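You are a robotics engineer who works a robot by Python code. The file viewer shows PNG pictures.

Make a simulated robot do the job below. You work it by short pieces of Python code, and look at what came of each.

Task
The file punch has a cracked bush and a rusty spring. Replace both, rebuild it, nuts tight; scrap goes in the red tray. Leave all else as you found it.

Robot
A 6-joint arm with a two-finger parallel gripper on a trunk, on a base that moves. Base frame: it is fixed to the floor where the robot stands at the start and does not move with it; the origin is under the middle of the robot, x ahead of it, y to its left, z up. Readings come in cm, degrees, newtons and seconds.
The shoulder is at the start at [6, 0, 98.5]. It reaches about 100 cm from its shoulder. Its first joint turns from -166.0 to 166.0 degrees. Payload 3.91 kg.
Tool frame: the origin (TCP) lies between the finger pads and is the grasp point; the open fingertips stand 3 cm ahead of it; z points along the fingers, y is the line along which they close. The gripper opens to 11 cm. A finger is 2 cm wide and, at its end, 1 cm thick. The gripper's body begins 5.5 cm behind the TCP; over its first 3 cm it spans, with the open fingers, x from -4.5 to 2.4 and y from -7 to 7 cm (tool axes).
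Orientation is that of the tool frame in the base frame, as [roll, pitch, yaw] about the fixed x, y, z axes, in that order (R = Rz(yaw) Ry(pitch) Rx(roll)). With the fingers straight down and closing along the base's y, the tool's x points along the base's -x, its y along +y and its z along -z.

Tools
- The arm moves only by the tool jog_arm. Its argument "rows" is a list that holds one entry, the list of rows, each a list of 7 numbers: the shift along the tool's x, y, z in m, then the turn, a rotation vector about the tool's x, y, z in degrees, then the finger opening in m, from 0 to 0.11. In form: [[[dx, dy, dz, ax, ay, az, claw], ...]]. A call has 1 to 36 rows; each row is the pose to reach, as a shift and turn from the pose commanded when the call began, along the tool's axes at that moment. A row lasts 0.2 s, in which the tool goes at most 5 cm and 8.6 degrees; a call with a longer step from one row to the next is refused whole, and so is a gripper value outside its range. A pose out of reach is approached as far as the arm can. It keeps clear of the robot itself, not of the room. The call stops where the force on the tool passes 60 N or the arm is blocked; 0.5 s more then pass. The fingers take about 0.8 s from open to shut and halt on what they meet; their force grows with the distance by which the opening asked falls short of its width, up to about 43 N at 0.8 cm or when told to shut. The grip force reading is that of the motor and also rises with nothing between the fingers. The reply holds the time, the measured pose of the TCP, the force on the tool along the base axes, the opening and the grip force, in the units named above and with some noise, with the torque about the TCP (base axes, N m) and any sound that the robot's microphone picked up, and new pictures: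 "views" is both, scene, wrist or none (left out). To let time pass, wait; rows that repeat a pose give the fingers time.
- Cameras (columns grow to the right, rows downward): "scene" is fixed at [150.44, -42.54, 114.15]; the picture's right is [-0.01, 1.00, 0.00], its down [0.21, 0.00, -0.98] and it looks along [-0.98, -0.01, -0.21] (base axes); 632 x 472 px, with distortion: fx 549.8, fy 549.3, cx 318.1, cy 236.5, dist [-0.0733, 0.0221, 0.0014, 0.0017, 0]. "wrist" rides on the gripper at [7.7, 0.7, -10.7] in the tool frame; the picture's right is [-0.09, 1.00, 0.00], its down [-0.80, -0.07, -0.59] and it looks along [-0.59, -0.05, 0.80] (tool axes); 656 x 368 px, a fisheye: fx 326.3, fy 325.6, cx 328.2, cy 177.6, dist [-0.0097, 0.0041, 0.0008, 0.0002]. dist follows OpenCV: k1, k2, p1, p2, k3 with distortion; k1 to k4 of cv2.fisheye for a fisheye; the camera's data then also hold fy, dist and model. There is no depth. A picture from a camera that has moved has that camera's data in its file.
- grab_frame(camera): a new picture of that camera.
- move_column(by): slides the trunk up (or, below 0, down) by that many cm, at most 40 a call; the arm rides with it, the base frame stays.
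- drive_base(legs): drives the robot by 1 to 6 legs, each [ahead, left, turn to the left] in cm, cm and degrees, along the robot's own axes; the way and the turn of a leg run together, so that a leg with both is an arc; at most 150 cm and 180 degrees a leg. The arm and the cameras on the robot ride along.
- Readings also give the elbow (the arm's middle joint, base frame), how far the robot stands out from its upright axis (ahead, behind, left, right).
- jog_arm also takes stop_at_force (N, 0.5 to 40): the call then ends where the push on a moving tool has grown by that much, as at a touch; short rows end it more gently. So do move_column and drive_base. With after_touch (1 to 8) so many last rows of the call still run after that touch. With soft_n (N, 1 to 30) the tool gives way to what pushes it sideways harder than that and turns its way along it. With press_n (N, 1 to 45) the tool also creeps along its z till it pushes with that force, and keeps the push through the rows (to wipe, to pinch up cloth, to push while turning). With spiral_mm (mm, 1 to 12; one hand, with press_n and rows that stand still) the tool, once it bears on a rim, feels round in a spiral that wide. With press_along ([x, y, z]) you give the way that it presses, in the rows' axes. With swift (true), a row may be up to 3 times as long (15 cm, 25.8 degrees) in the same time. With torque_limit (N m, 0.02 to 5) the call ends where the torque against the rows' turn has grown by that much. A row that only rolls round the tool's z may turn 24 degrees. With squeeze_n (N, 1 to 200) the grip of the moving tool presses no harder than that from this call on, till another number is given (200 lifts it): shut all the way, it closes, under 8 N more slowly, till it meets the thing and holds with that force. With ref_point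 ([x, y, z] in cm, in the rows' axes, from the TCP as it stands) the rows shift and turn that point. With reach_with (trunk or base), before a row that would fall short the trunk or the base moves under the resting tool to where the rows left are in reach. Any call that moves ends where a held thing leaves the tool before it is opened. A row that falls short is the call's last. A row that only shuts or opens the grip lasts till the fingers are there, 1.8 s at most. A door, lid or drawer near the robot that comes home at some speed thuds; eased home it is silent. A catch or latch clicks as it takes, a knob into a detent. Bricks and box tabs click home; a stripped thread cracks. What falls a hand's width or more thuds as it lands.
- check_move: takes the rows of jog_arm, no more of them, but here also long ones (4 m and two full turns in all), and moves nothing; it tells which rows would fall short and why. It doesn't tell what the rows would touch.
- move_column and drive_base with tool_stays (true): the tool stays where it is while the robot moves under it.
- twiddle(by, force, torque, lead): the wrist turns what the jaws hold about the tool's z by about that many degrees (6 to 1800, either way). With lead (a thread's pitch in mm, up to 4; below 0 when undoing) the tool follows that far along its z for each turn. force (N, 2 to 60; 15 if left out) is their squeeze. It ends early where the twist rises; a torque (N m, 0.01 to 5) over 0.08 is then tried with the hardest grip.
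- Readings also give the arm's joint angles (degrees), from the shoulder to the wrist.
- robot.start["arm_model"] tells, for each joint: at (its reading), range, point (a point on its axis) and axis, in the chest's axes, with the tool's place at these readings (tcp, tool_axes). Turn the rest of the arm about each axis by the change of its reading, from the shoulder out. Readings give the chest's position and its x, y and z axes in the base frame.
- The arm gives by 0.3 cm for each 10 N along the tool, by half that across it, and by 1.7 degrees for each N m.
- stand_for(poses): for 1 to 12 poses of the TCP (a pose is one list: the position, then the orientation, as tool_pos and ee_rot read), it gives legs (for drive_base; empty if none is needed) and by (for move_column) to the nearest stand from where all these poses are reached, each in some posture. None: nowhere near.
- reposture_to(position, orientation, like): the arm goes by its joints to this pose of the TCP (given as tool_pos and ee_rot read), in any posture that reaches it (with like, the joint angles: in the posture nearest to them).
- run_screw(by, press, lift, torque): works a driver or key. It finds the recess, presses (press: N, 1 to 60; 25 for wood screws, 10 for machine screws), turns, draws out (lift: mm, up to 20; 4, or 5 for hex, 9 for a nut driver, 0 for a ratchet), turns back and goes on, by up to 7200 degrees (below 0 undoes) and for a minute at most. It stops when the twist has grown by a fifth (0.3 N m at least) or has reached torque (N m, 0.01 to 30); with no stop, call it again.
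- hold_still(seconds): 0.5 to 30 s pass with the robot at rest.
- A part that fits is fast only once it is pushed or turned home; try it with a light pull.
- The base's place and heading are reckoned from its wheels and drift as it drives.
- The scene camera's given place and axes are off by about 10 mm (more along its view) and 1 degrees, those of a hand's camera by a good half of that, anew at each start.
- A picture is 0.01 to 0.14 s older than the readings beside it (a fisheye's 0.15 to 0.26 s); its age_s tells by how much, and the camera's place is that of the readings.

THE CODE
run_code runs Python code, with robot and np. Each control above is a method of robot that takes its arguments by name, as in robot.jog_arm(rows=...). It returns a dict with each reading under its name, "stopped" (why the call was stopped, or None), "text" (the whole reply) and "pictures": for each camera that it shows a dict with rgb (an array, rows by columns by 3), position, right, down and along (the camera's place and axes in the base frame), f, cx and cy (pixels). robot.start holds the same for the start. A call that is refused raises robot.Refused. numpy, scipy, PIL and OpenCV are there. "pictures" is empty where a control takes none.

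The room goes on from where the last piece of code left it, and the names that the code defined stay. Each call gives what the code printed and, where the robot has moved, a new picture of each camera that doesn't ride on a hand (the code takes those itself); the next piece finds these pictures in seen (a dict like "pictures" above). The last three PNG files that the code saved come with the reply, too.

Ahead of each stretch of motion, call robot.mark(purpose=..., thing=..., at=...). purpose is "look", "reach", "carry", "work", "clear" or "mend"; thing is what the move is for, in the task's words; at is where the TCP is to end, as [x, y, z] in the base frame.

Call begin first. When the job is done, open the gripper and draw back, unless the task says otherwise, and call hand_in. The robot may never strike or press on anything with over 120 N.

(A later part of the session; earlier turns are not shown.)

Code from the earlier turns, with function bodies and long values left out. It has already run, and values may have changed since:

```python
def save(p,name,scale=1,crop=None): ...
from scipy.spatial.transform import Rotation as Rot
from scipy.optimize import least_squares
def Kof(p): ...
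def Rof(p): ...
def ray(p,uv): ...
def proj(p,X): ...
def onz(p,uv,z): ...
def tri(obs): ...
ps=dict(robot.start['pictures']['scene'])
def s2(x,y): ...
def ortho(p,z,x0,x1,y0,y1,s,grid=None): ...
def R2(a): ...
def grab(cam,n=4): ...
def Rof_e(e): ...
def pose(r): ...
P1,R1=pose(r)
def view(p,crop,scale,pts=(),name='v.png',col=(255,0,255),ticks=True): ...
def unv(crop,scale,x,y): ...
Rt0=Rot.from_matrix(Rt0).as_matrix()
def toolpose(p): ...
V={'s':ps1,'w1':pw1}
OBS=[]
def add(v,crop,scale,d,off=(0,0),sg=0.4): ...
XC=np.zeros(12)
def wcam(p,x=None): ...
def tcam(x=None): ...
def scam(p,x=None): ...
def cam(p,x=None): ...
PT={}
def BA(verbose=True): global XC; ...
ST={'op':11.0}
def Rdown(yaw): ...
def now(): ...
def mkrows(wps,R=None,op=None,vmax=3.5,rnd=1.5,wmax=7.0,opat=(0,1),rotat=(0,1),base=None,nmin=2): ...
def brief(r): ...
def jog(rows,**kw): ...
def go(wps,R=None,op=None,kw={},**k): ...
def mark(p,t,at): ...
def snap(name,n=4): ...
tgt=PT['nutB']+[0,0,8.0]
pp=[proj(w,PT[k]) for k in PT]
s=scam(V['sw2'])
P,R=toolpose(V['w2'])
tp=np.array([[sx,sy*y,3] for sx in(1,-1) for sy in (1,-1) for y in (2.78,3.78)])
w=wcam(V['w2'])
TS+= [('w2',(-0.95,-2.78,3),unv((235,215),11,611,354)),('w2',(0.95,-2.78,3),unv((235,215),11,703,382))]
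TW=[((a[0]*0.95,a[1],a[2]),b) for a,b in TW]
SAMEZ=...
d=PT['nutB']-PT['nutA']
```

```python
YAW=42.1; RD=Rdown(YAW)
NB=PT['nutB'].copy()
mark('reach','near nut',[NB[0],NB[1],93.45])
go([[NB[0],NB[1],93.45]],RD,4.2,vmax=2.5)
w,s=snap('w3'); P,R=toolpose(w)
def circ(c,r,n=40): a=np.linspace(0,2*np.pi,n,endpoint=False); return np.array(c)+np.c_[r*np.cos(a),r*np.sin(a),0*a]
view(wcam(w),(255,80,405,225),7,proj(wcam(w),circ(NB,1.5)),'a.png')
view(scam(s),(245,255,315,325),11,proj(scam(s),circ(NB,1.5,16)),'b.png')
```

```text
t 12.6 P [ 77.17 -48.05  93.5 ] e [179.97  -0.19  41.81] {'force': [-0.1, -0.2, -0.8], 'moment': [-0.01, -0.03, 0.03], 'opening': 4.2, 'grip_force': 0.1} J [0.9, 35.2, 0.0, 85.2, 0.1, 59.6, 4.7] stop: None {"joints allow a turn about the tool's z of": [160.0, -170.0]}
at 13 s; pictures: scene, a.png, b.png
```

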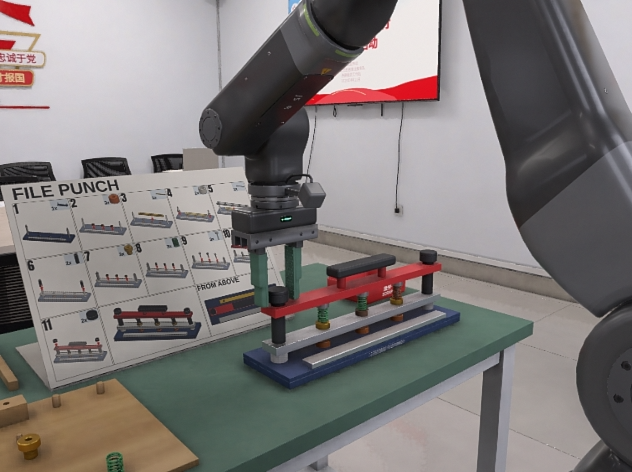

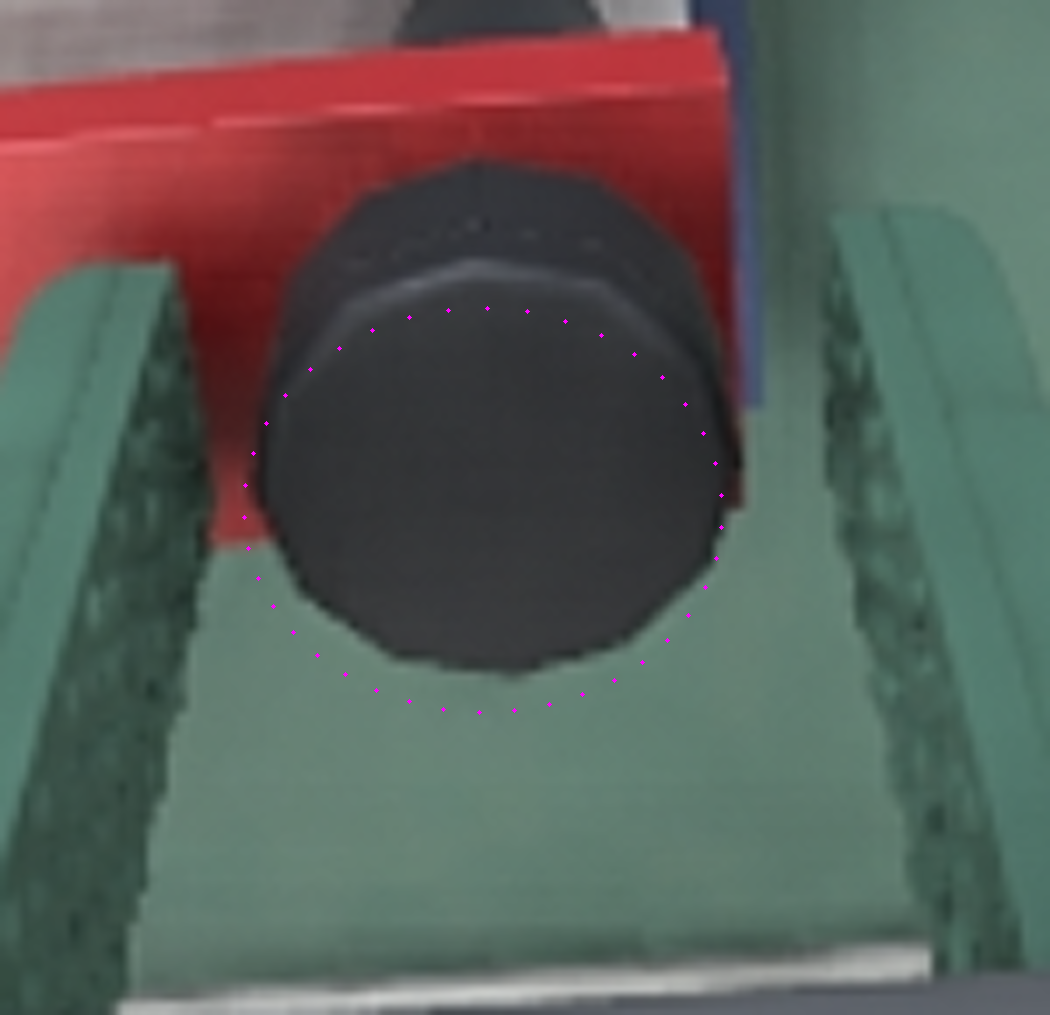

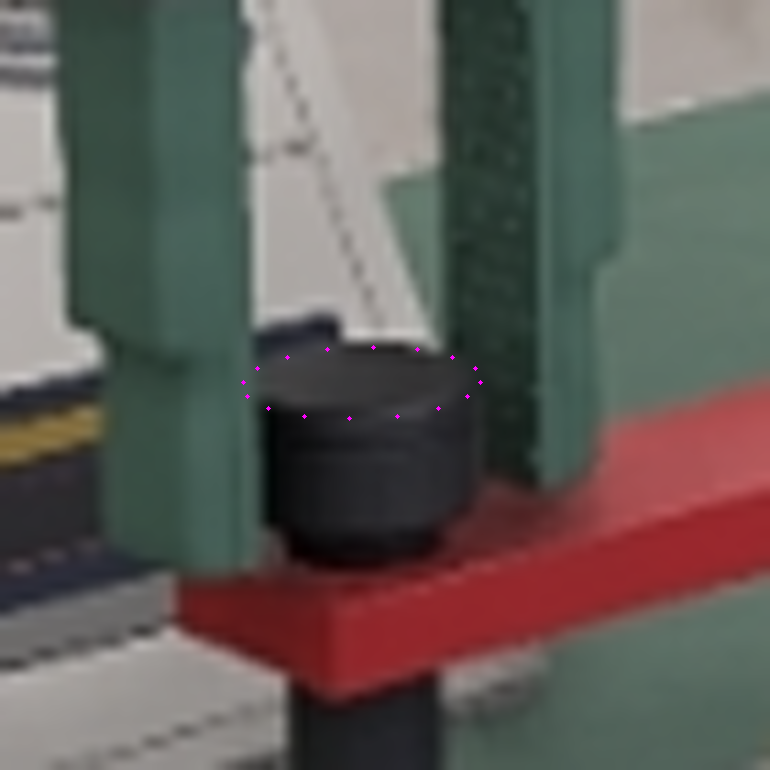

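```python
print(ST['r']['text']); 
for k in ['w1','w2','w3']:
    P,R=toolpose(V[k]); print(k,P,Rot.from_matrix(R).as_euler('xyz',degrees=True),V[k]['position'],V[k]['age_s'])
print(now())
w=wcam(V['w3']); pp=[proj(w,PT[k]) for k in PT]
view(w,(0,0,400,200),3,pp,'a.png')
view(w,(500,0,656,160),7,pp,'b.png')
```

```text
clock: 12.6
tool_pos: [76.93, -48.17, 93.41]
ee_rot: [180.0, -0.1, 42.0]
force: [-0.1, -0.2, -0.8]
moment: [-0.01, -0.03, 0.03]
opening: 4.2
grip_force: 0.1
joint angles: [0.9, 35.2, 0.0, 85.2, 0.1, 59.6, 4.7]
elbow: [101.31, -32.02, 136.55]
joints allow a turn about the tool's z of: [160.0, -170.0]
trunk travel left (down, up): [-40.0, 14.0]
robot x, y, heading: [119.47, -12.9, -132.4]
stands out: [59.8, 28.0, 28.0, 28.0]
chest position: [119.54, -12.4, 98.38]
chest axes: [[-0.676, -0.7369, -0.0011], [0.7369, -0.676, 0.0001], [-0.0008, -0.0007, 1.0]]
w1 [ 84.6349 -31.3513 109.9562] [179.9584  -0.0244  47.4883] [ 90.36 -26.16 120.66] 0.242
w2 [ 76.5546 -47.8646 100.4711] [-179.8102   -0.0847   42.1318] [ 82.76 -43.27 111.18] 0.232
w3 [ 77.1711 -48.0478  93.5043] [179.9677  -0.1884  41.8111] [ 83.36 -43.47 104.23] 0.245
(array([ 77.1711, -48.0478,  93.5043]), array([[ 0.7453,  0.6667,  0.0028],
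       [ 0.6667, -0.7453,  0.0018],
       [ 0.0033,  0.0006, -1.    ]]))
at 13 s; pictures: a.png, b.png
```

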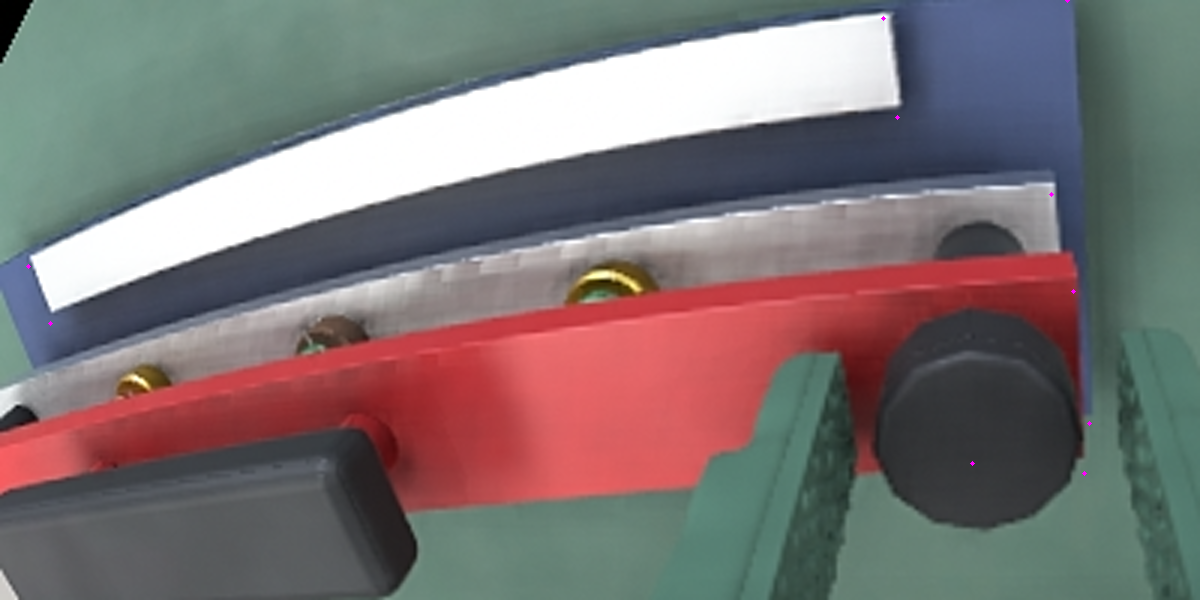

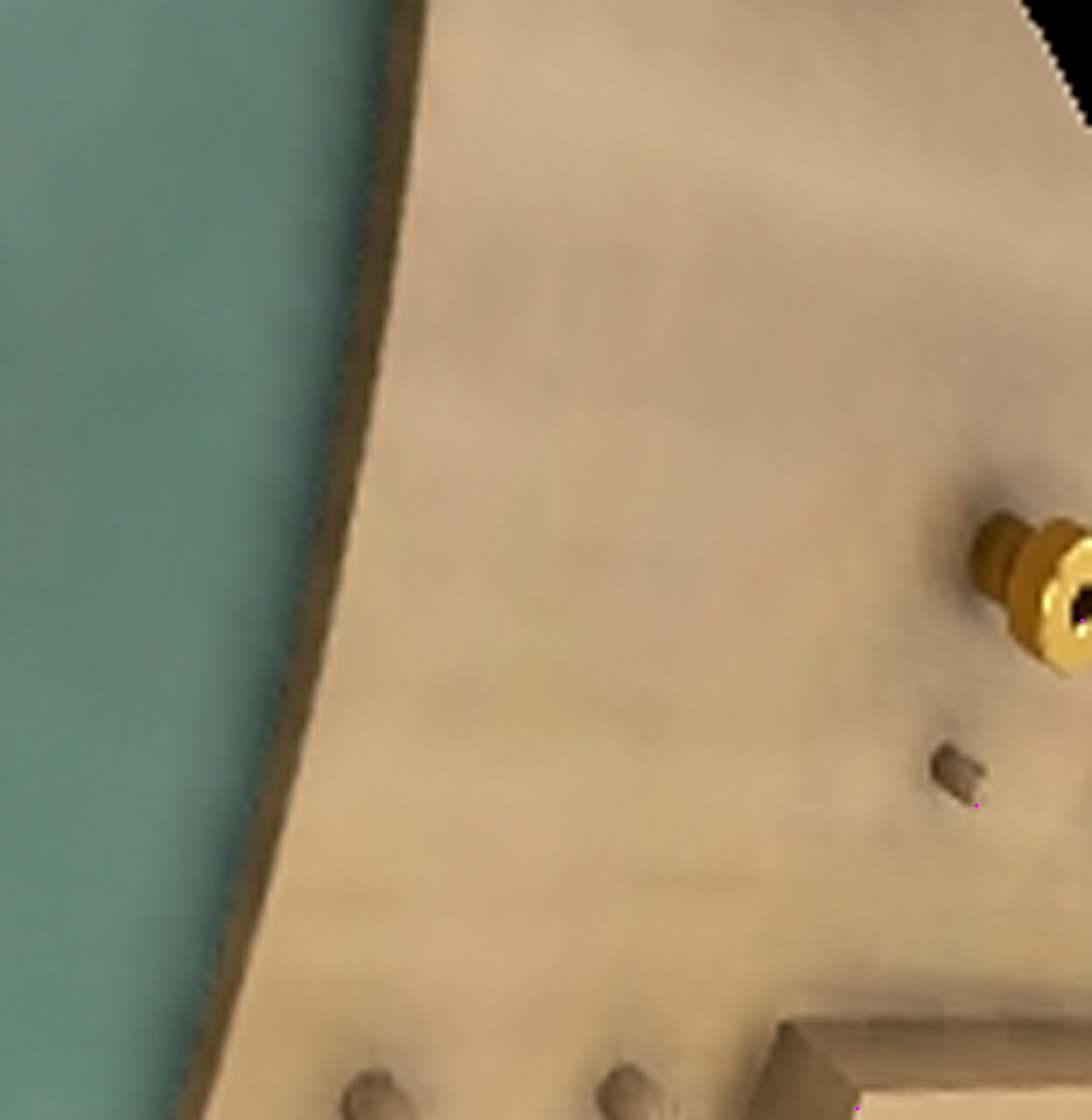

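```python
rawpose=toolpose
def step(c,row): return c[0]+c[1]@np.array(row[:3])*100, c[1]@Rot.from_rotvec(np.radians(row[3:6])).as_matrix()
c0=((rawpose(V['w1'])[0]+P1)/2,Rdown(47.48))
ST['op']=11; c1=step(c0,mkrows([tgt],Rdown(41.9),5.5,base=rawpose(V['w1']))[-1])
c2=step(c1,mkrows([[NB[0],NB[1],93.45]],RD,4.2,base=rawpose(V['w2']))[-1]); ST['op']=4.2
for c in (c0,c1,c2): print(c[0],Rot.from_matrix(c[1]).as_euler('xyz',degrees=True))
V['w1']['pose']=c0;V['w2']['pose']=c1;V['w3']['pose']=c2
for k in ('w1','w2','w3'): V[k]['prior']=V[k]['pose']; V[k]['psd']=(0.07,0.12)
ST['cmd']=c2
def toolpose(p): return p['pose'] if 'pose' in p else rawpose(p)
# FK from joint readings
AM=robot.start['arm_model']
def fk(J):
    R=np.eye(3);t=np.zeros(3)
    for j in range(7):
        ax=np.array(AM['axis'][j]); 
        if np.linalg.norm(ax)<0.5: continue
        Rj=Rot.from_rotvec(ax/np.linalg.norm(ax)*np.radians(J[j]-AM['at'][j])).as_matrix(); p=np.array(AM['point'][j])
        t=t+R@(p-Rj@p); R=R@Rj
    return R@np.array(AM['tcp'])+t, R@Rt0
Rch=Rot.from_euler('z',-132.53,degrees=True).as_matrix(); Pch=np.array([119.6,-12.43,98.45])
for J in ([11.2,5.6,0,94.8,0,79.6,-11.2],[1.3, 30.2, 0.0, 80.2, -0.2, 69.6, 4.1],[0.9, 35.2, 0.0, 85.2, 0.1, 59.6, 4.7]):
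    p,R=fk(J); print(Pch+Rch@p,Rot.from_matrix(Rch@R).as_euler('xyz',degrees=True))
add('w3',(0,0),3,dict(stBf=(891,13),stBb=(901,105),gBf=(1054,183),stAf=(30,256),stAb=(53,313),bAf=(-6,269)),sg=0.6); OBS.pop()
add('w3',(255,80),7,dict(nutB=(495,466),redBf=(728,82),redBb=(743,507),bBb=(763,405)))
add('w3',(500,0),7,dict(nbush=(1088,607),blkf=(858,1090),sp1=(975,788)),sg=0.6)
TS+=[('w3',(0.95,-2.1,3),unv((245,255),11,538,490))]
def BA(verbose=True,show=None):
    global XC
    from collections import Counter
    from scipy.sparse import lil_matrix
    cnt=Counter(o[1] for o in OBS); names=[n for n in cnt if cnt[n]>=2]
    X0=[PT[n] if n in PT else tri([(cam(V[v]),uv) for v,k,uv,s in OBS if k==n])[0] for n in names]
    ob=[o for o in OBS if o[1] in names]; idx={n:i for i,n in enumerate(names)}
    byv={}
    for i,o in enumerate(ob): byv.setdefault(o[0],[]).append(i)
    wv=[v for v in byv if V[v]['model']=='fisheye']; nv=len(wv); o0=12+6*nv
    UV=np.array([o[2] for o in ob]); SG=np.array([o[3] for o in ob])
    PS=np.array([[V[v]['psd'][0]]*3+[V[v]['psd'][1]]*3 for v in wv])
    def f(z,raw=False):
        x=z[:12]; D=z[12:o0].reshape(-1,6); X=z[o0:].reshape(-1,3); e=np.zeros((len(ob),2))
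        for v,d in zip(wv,D): V[v]['pose']=(V[v]['prior'][0]+d[:3],Rot.from_rotvec(np.radians(d[3:])).as_matrix()@V[v]['prior'][1])
        for v,ii in byv.items(): e[ii]=proj(cam(V[v],x),X[[idx[ob[i][1]] for i in ii]])-UV[ii]
        tc=tcam(x); e2=proj(tc,[a for a,b in TW])-np.array([b for a,b in TW]); s_=scam(ps,x)
        e3=proj(s_,[toolpose(V[v])[0]+toolpose(V[v])[1]@np.array(a) for v,a,b in TS])-np.array([b for v,a,b in TS])
        if raw: return e,e2,e3
        ez=[(X[idx[a],2]-X[idx[b],2])/0.02 for a,b in SAMEZ if a in idx and b in idx]
        return np.r_[(e/SG[:,None]).ravel(),e2.ravel()/0.5,e3.ravel()/0.5,ez,x[:3]/0.5,x[3:6]/0.6,x[6:9]/[3,3,1],x[9:12]/[1,1,2],(D/PS).ravel()]
    s=least_squares(f,np.r_[XC,np.zeros(6*nv),np.ravel(X0)],loss='soft_l1',f_scale=2,max_nfev=25)
    XC=s.x[:12].copy(); cov=np.linalg.inv(s.jac.T@s.jac); sd=np.sqrt(np.diag(cov))
    for n,i in idx.items(): PT[n]=s.x[o0+3*i:o0+3+3*i]
    e,e2,e3=f(s.x,True)
    if verbose:
        print('XC',XC.round(2),'\nsd',sd[:12].round(2)); print('rms',np.sqrt((e**2).mean()).round(2),'tips',e2.round(1).tolist(),e3.round(1).tolist())
        for v,d in zip(wv,s.x[12:o0].reshape(-1,6)): print(v,V[v]['pose'][0].round(2),d.round(2))
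        for n,i in idx.items():
            bad=[(o[0],e[j].round(1).tolist()) for j,o in enumerate(ob) if o[1]==n and np.abs(e[j]).max()>0.8]
            if show is None or n in show or bad: print(n,PT[n].round(2),sd[o0+3*i:o0+3+3*i].round(2),bad)
BA()
P,R=V['w3']['pose']; print('nut in tool',R.T@(PT['nutB']-P))
d=PT['nutB']-PT['nutA']; print(np.linalg.norm(d),np.degrees(np.arctan2(d[1],d[0])))
```

```text
[ 84.6024 -31.4107 109.9581] [180.     0.    47.48]
[ 76.8074 -47.8401 100.4027] [-179.9609    0.0283   41.8917]
[ 77.0667 -48.0987  93.3825] [179.8492   0.1129  41.8598]
[ 84.5357 -31.5604 109.8381] [-179.9866    0.0155   47.4657]
[ 76.6768 -47.8802 100.4385] [-179.8019    0.0302   42.1355]
[ 77.0324 -48.1451  93.4521] [179.9251   0.0099  41.8151]
XC [-0.43 -0.13  0.15  0.06  0.11 -0.72 -1.61  1.93  0.42 -0.57  0.44  0.6 ] 
sd [0.05 0.04 0.04 0.12 0.2  0.13 0.3  0.25 0.2  0.13 0.13 0.18]
rms 0.27 tips [[0.5, -0.4], [0.5, -0.1], [-0.4, -0.1], [-0.3, 0.1]] [[-0.0, -0.1], [-0.1, -0.1], [-0.4, -0.3], [0.1, -0.3], [0.3, -0.5], [0.0, -1.2]]
w1 [ 84.66 -31.52 109.81] [ 0.05 -0.11 -0.15 -0.13 -0.04 -0.01]
w2 [ 76.7  -47.78 100.38] [-0.11  0.06 -0.02  0.01  0.06  0.15]
w3 [ 77.11 -48.07  93.62] [ 0.04  0.03  0.24  0.14 -0.03 -0.05]
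nutB [ 77.05 -47.98  92.04] [0.07 0.06 0.1 ] [('w1', [0.3, -0.8])]
redBf [ 79.4  -48.13  89.9 ] [0.06 0.06 0.1 ] []
redBb [ 76.9  -50.41  89.9 ] [0.07 0.07 0.1 ] []
gBf [ 79.35 -48.16  84.37] [0.07 0.07 0.13] []
stBf [ 79.98 -43.31  82.39] [0.08 0.07 0.13] []
stBb [ 78.37 -44.79  82.39] [0.08 0.07 0.13] []
bBf [ 82.71 -46.2   81.6 ] [0.09 0.08 0.14] []
bBb [ 74.58 -53.59  81.6 ] [0.1  0.1  0.14] []
nutA [ 55.11 -23.66  92.04] [0.16 0.11 0.1 ] []
redAf [ 55.12 -21.37  89.9 ] [0.17 0.12 0.1 ] []
gAf [ 55.08 -21.32  84.36] [0.18 0.12 0.13] []
stAf [ 59.96 -21.24  82.39] [0.15 0.12 0.13] []
stAb [ 58.34 -22.72  82.39] [0.16 0.11 0.13] []
bAf [ 57.4  -18.29  81.6 ] [0.17 0.13 0.14] []
brd [ 98.99 -54.5   80.63] [0.11 0.1  0.15] []
nbush [ 99.43 -72.31  82.75] [0.13 0.17 0.15] []
tc [57.39 -5.31 79.75] [0.35 0.24 0.27] []
brd2 [ 80.96 -70.36  80.63] [0.12 0.18 0.15] []
h1 [ 92.38 -78.93  82.87] [0.13 0.21 0.15] []
h2 [ 96.07 -83.18  82.87] [0.15 0.25 0.15] []
h3 [ 99.68 -87.37  82.87] [0.17 0.28 0.15] []
blkf [ 92.04 -76.53  82.86] [0.12 0.2  0.15] []
blkb [ 90.11 -78.24  82.87] [0.13 0.21 0.15] []
peg1 [ 85.16 -70.56  82.06] [0.11 0.17 0.15] []
peg2 [ 88.75 -74.71  82.06] [0.12 0.19 0.15] []
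sp1 [ 96.87 -74.93  81.62] [0.13 0.19 0.15] []
nut in tool [ 0.0182 -0.1033  1.5811]
32.75421719895665 -47.94087044091047
at 13 s; pictures: none, as the robot has not moved
```

```python
def now(): return ST['cmd']
def wraw(): return rawpose(robot.grab_frame(camera='wrist')['pictures']['wrist'])
def brief(r):
    P,R=wraw(); e=Rot.from_matrix(R).as_euler('xyz',degrees=True)
    keys=['force','moment','opening','grip_force']
    std={'stopped','text','clock','tool_pos','ee_rot','elbow','trunk travel left (down, up)','robot x, y, heading','stands out','chest position','chest axes','pictures','joint angles',"joints allow a turn about the tool's z of",*keys}
    f=fkw(r); ST['r']=r
    print('t',r.get('clock'),'cmd',ST['cmd'][0].round(2),'fk',f[0].round(2),Rot.from_matrix(f[1]).as_euler('xyz',degrees=True).round(1),'read',r['tool_pos'],'cam',P.round(2),'\n  ',{k:r.get(k) for k in keys},'J',r.get('joint angles'),'stop:',r['stopped'],{k:v for k,v in r.items() if k not in std})
def fkw(r):
    p,R=fk(r['joint angles']); dz=r['trunk travel left (down, up)'][0]+40
    return Pch+Rch@p+[0.04,0.05,-dz],Rch@R
def jog(rows,**kw):
    r=robot.jog_arm(rows=[rows],**kw); ST['op']=rows[-1][6]*100; ST['prev']=ST['cmd']; ST['cmd']=step(ST['cmd'],rows[-1])
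    if r['stopped'] or any(k in kw for k in('press_n','soft_n')): ST['cmd']=(fkw(r)[0],ST['cmd'][1])
    brief(r); return r
def snap(name,n=4):
    V[name]=grab('wrist',n); V['s'+name]=grab('scene',n); V[name]['prior']=V[name]['pose']=ST['cmd']; V[name]['psd']=(0.07,0.12); return V[name],V['s'+name]
mark('work','near nut',ST['cmd'][0])
jog([[0,-0.0008,0,0,0,0,0.0]],squeeze_n=30)
r=robot.twiddle(by=-360,force=30,torque=1.2,lead=-1.5); brief(r); print(r['text'])
w,s=snap('t1')
view(w,(255,80,405,225),6,[],'a.png'); view(s,(245,255,315,325),11,[],'b.png')
```

```text
t 13.7 cmd [ 77.01 -48.04  93.38] fk [ 76.96 -47.97  93.44] [179.7  -0.2  41.8] read [76.84, -48.06, 93.45] cam [ 76.91 -48.01  93.6 ] 
   {'force': [2.4, -0.1, 2.4], 'moment': [-0.13, -0.07, 0.02], 'opening': 3.01, 'grip_force': 27.4} J [1.2, 35.3, 0.0, 85.0, 0.4, 59.9, 4.3] stop: None {}
t 47.6 cmd [ 77.01 -48.04  93.38] fk [ 77.05 -47.97  93.66] [179.5   0.2  41.6] read [76.82, -48.11, 93.6] cam [ 77.06 -47.94  93.73] 
   {'force': [0.6, -0.1, 0.1], 'moment': [-0.02, -0.01, -0.02], 'opening': 4.72, 'grip_force': 0.1} J [1.2, 34.9, 0.0, 85.2, 0.6, 59.7, 4.4] stop: None {'mean force': [-0.48, -0.07, -0.42], 'fingers rolled': -360.0, 'strokes': 4}
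clock: 47.6
tool_pos: [76.82, -48.11, 93.6]
ee_rot: [179.5, 0.1, 41.6]
force: [0.6, -0.1, 0.1]
mean force: [-0.48, -0.07, -0.42]
moment: [-0.02, -0.01, -0.02]
opening: 4.72
grip_force: 0.1
joint angles: [1.2, 34.9, 0.0, 85.2, 0.6, 59.7, 4.4]
elbow: [101.52, -31.64, 136.59]
trunk travel left (down, up): [-40.0, 14.0]
robot x, y, heading: [119.47, -12.9, -132.4]
stands out: [59.8, 28.0, 28.0, 28.0]
chest position: [119.54, -12.41, 98.38]
chest axes: [[-0.676, -0.7369, -0.0012], [0.7369, -0.676, 0.0001], [-0.0009, -0.0008, 1.0]]
fingers rolled: -360.0
strokes: 4
at 48 s; pictures: scene, a.png, b.png
```

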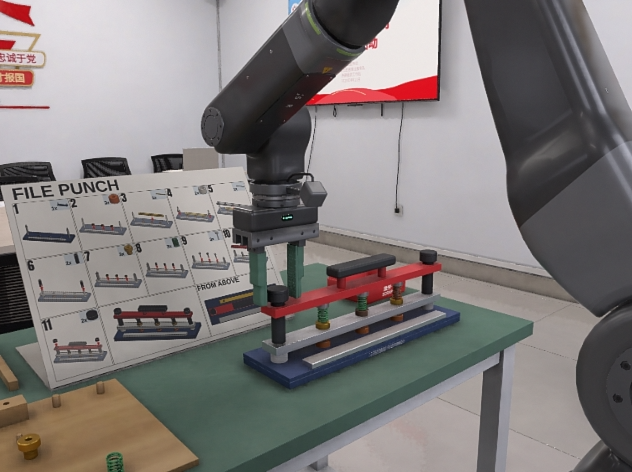

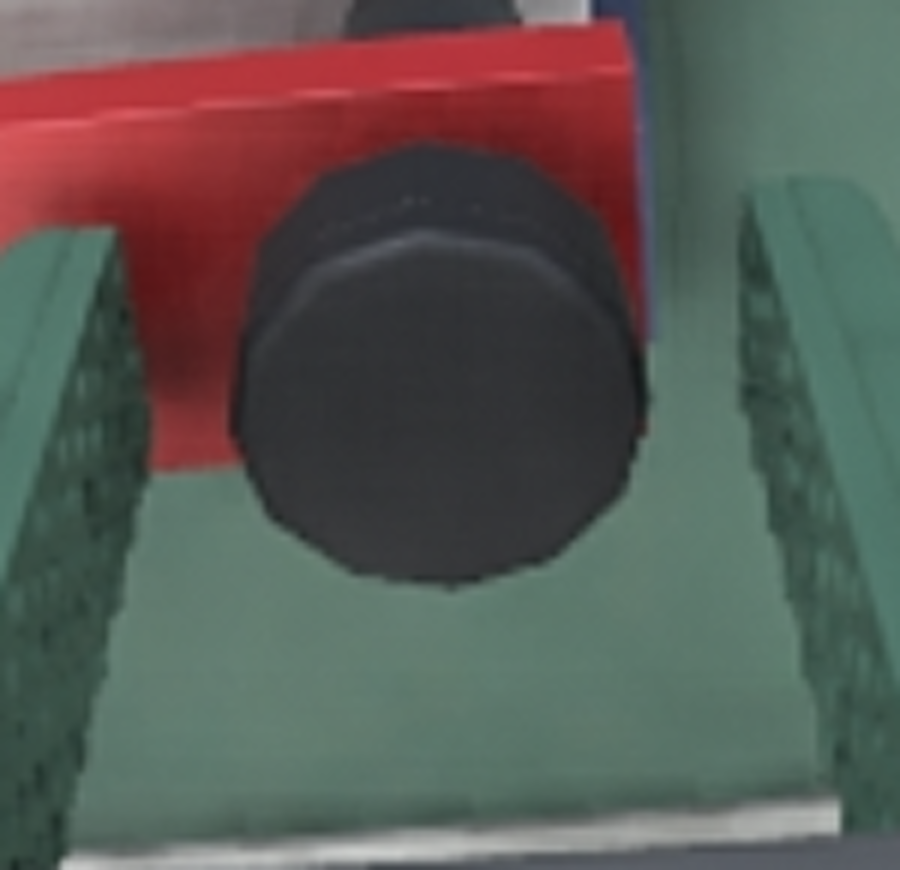

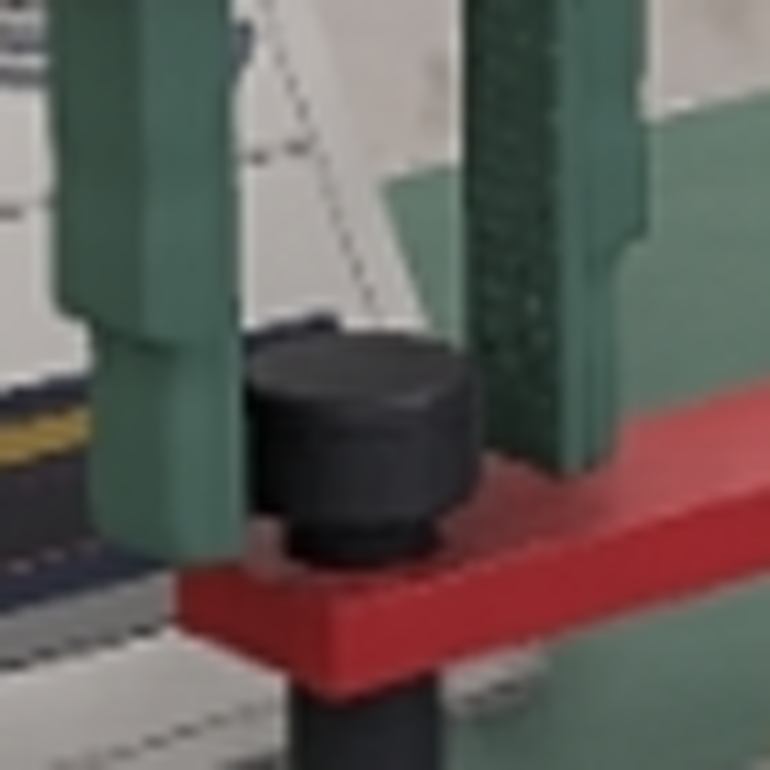

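```python
r=robot.twiddle(by=-1800,force=20,torque=1.2,lead=-1.5); brief(r); print(r['text'])
w,s=snap('t2')
view(w,(255,80,405,225),6,[],'a.png'); view(s,(245,255,315,325),11,[],'b.png')
```

```text
t 110.1 cmd [ 77.01 -48.04  93.38] fk [ 77.03 -48.    94.01] [ 179.8    0.4 -168.2] read [76.9, -48.12, 94.04] cam [ 76.92 -48.07  94.06] 
   {'force': [0.0, -0.2, -0.7], 'moment': [-0.03, 0.01, -0.02], 'opening': 4.73, 'grip_force': 0.0} J [1.0, 34.9, 0.0, 84.6, 0.1, 61.0, -145.4] stop: None {'mean force': [-0.2, -0.63, -0.34], 'fingers rolled': -870.0, 'strokes': 6}
clock: 110.1
tool_pos: [76.9, -48.12, 94.04]
ee_rot: [179.8, 0.6, -168.3]
force: [0.0, -0.2, -0.7]
mean force: [-0.2, -0.63, -0.34]
moment: [-0.03, 0.01, -0.02]
opening: 4.73
grip_force: 0.0
joint angles: [1.0, 34.9, 0.0, 84.6, 0.1, 61.0, -145.4]
elbow: [101.63, -31.68, 136.71]
trunk travel left (down, up): [-40.0, 14.0]
robot x, y, heading: [119.47, -12.9, -132.4]
stands out: [63.8, 28.0, 28.0, 28.0]
chest position: [119.53, -12.41, 98.38]
chest axes: [[-0.676, -0.7369, -0.0012], [0.7369, -0.676, 0.0001], [-0.0009, -0.0008, 1.0]]
fingers rolled: -870.0
strokes: 6
at 110 s; pictures: scene, a.png, b.png
```

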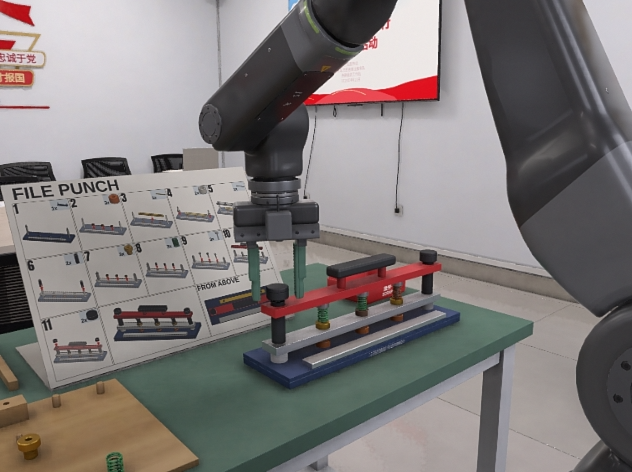

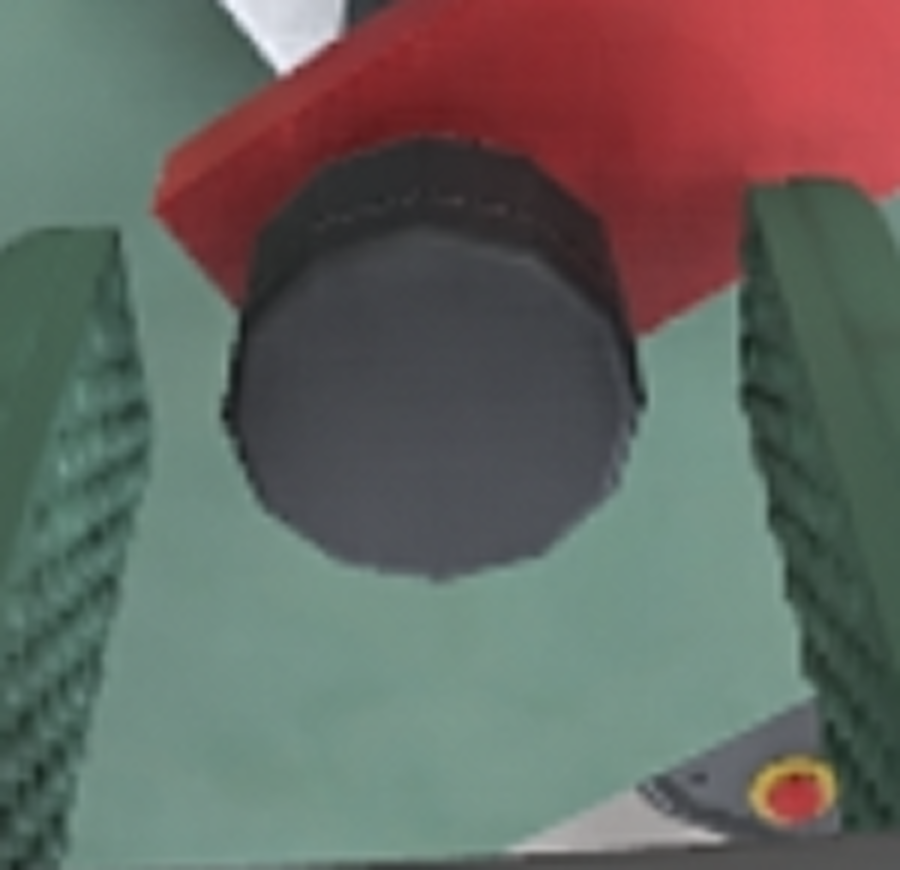

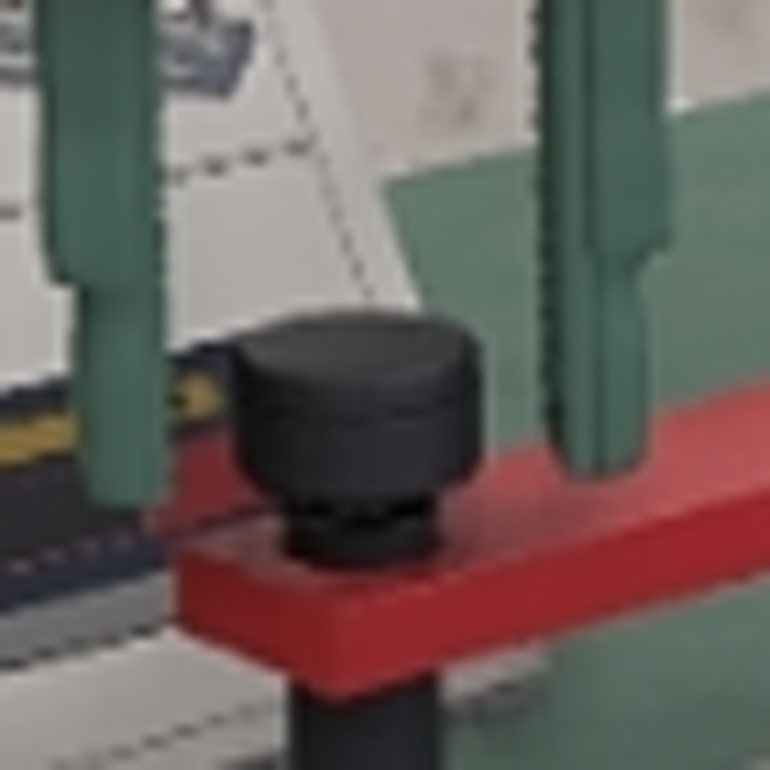

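```python
save(V['t2'],'c.png',2)
r=robot.twiddle(by=-1800,force=20,torque=1.2,lead=-1.25); brief(r); print(r['text'])
w,s=snap('t3')
view(w,(255,80,405,225),6,[],'a.png'); view(s,(245,255,315,325),11,[],'b.png')
```

```text
t 140.1 cmd [ 77.01 -48.04  93.38] fk [ 76.99 -47.94  94.66] [ 179.7   -0.1 -168.4] read [76.86, -48.07, 94.51] cam [ 76.89 -48.08  94.83] 
   {'force': [-0.1, -0.6, -0.6], 'moment': [-0.01, 0.01, -0.01], 'opening': 3.01, 'grip_force': 20.6} J [0.9, 34.2, 0.0, 84.6, -0.4, 61.3, -144.8] stop: it has come off its thread and is still held {'fingers rolled': -360.0, 'strokes': 3}
clock: 140.1
tool_pos: [76.86, -48.07, 94.51]
ee_rot: [179.5, 0.0, -168.4]
force: [-0.1, -0.6, -0.6]
moment: [-0.01, 0.01, -0.01]
opening: 3.01
grip_force: 20.6
joint angles: [0.9, 34.2, 0.0, 84.6, -0.4, 61.3, -144.8]
elbow: [101.94, -31.22, 136.84]
trunk travel left (down, up): [-40.0, 14.0]
robot x, y, heading: [119.47, -12.9, -132.4]
stands out: [63.6, 28.0, 28.0, 28.0]
chest position: [119.54, -12.41, 98.38]
chest axes: [[-0.676, -0.7369, -0.0012], [0.7369, -0.676, 0.0001], [-0.0009, -0.0008, 1.0]]
fingers rolled: -360.0
strokes: 3
stopped: it has come off its thread and is still held
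at 140 s; pictures: scene, c.png, a.png, b.png
```

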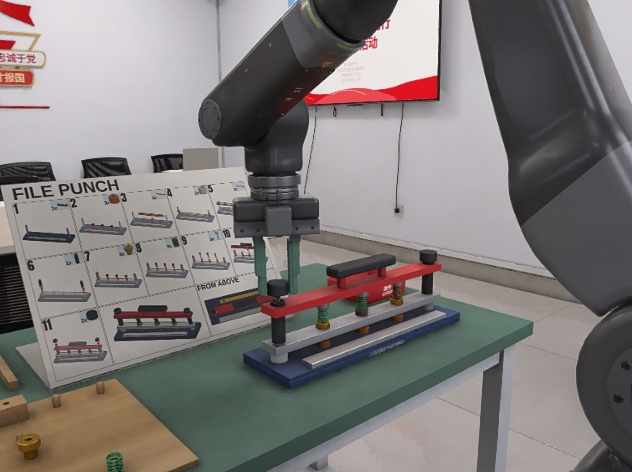

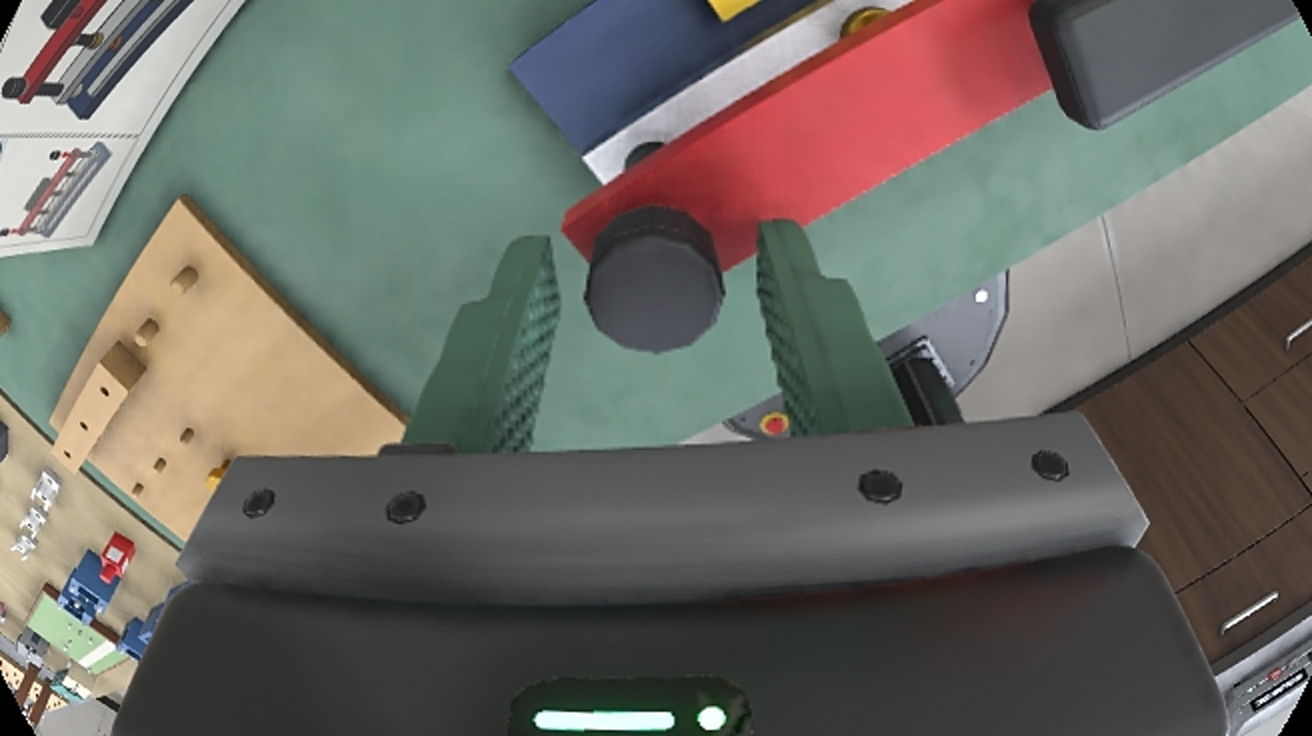

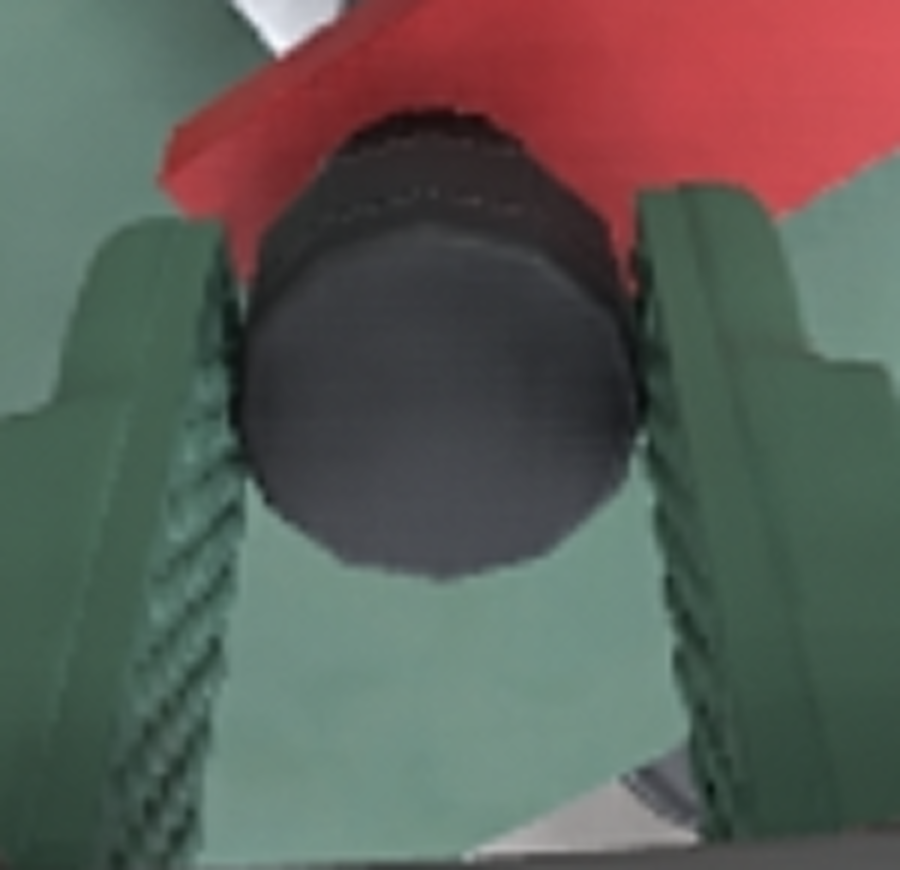

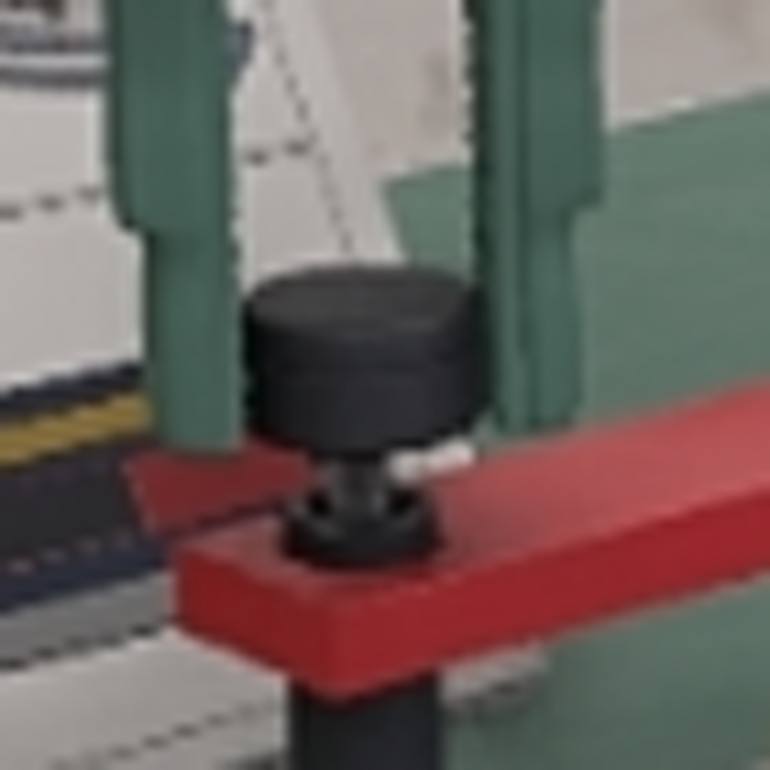

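```python
def resync(r,xy=None):
    f=fkw(r); P,R=ST['cmd']
    rv=Rot.from_matrix(R.T@f[1]); a=rv.as_euler('ZYX')[0]
    Pn=np.array([P[0],P[1],f[0][2]-0.05]) if xy is None else np.r_[xy,f[0][2]-0.05]
    ST['cmd']=(Pn,R@Rot.from_euler('z',a).as_matrix())
resync(r); ST['op']=0
print(ST['cmd'][0],Rot.from_matrix(ST['cmd'][1]).as_euler('xyz',degrees=True))
ub=np.array([0.66,-0.751,0]); nb=np.array([0.751,0.66,0])
PK1=PT['brd']+4*ub-9*nb; PK2=PT['brd']+4*ub-15*nb
P=ST['cmd'][0]
mark('carry','near nut',[PK1[0],PK1[1],83.9])
rows=mkrows([P+[0,0,4.5],[PK1[0]-4,PK1[1]+3.5,97],[PK1[0],PK1[1],91],[PK1[0],PK1[1],85.0]],RD,0,rnd=1.2,rotat=(0.03,0.9),wmax=8.0)
a=np.array(rows); print(len(rows),np.abs(np.diff(a[:,5])).max(),np.linalg.norm(np.diff(a[:,:3],axis=0),axis=1).max(),a[:5,:3])
print(robot.check_move(rows=[rows])['text'])
```

```text
[ 77.0133 -48.0391  94.6129] [-179.8128   -0.0214 -168.4411]
31 7.6967591836959315 0.016535265419940996 [[ 0.     -0.     -0.001 ]
 [ 0.     -0.     -0.0038]
 [ 0.     -0.     -0.0086]
 [-0.     -0.0001 -0.0152]
 [-0.0001 -0.0002 -0.0236]]
every row is in reach
at 140 s; pictures: scene
```

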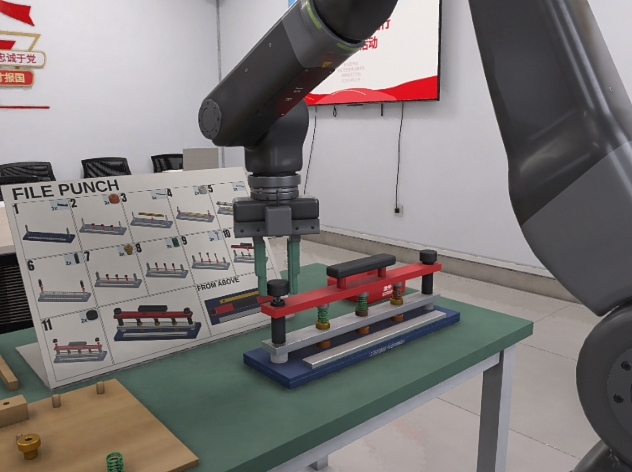

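```python
jog(rows)
w,s=snap('w4'); save(w,'a.png',2)
def down(dz,f=4,n=None,**kw):
    n=n or max(2,int(np.ceil(dz/0.25))); P,R=ST['cmd']
    rows=[[*map(float,R.T@np.array([0,0,-dz*(i+1)/n])/100),0,0,0,ST['op']/100] for i in range(n)]
    c=ST['cmd']; r=jog(rows,stop_at_force=f,**kw)
    if r['stopped']: ST['cmd']=(np.r_[c[0][:2],fkw(r)[0][2]-0.05],c[1])
    return r
r=down(1.6,4); print(r['text'])
w,s=snap('w5'); view(s,(60,370,180,472),8,[],'b.png')
```

```text
t 146.5 cmd [ 94.87 -63.45  85.  ] fk [ 94.83 -63.23  84.89] [-179.8   -0.1   42.1] read [94.78, -63.38, 84.77] cam [ 94.83 -63.23  85.03] 
   {'force': [1.1, -0.3, -0.8], 'moment': [-0.01, -0.02, 0.03], 'opening': 3.0, 'grip_force': 24.8} J [-25.8, 44.4, 0.0, 86.4, -0.1, 49.4, 31.2] stop: None {}
t 148.3 cmd [ 95.01 -63.27  83.88] fk [ 95.01 -63.27  83.88] [-179.8   -0.1   42.2] read [94.88, -63.45, 83.77] cam [ 94.93 -63.26  83.81] 
   {'force': [-0.4, -0.1, -0.6], 'moment': [0.01, 0.02, 0.0], 'opening': 3.0, 'grip_force': 25.7} J [-26.0, 45.4, 0.0, 86.7, -0.1, 48.1, 31.3] stop: stopped in row 6: the force on the tool changed by as much as was asked; the commanded pose now lies on the row's line, as far along as the tool got {'stopped in row 6': "the force on the tool changed by as much as was asked; the commanded pose now lies on the row's line, as far along as the tool got"}
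clock: 148.3
tool_pos: [94.88, -63.45, 83.77]
ee_rot: [-179.7, -0.3, 42.2]
force: [-0.4, -0.1, -0.6]
moment: [0.01, 0.02, 0.0]
opening: 3.0
grip_force: 25.7
joint angles: [-26.0, 45.4, 0.0, 86.7, -0.1, 48.1, 31.3]
elbow: [108.04, -42.97, 132.21]
joints allow a turn about the tool's z of: [140.0, -200.0]
trunk travel left (down, up): [-40.0, 14.0]
robot x, y, heading: [119.47, -12.9, -132.4]
stands out: [59.2, 28.0, 28.0, 28.0]
chest position: [119.64, -12.54, 98.54]
chest axes: [[-0.676, -0.7369, -0.0013], [0.7369, -0.676, -0.0007], [-0.0003, -0.0014, 1.0]]
stopped in row 6: the force on the tool changed by as much as was asked; the commanded pose now lies on the row's line, as far along as the tool got
at 148 s; pictures: scene, a.png, b.png
```

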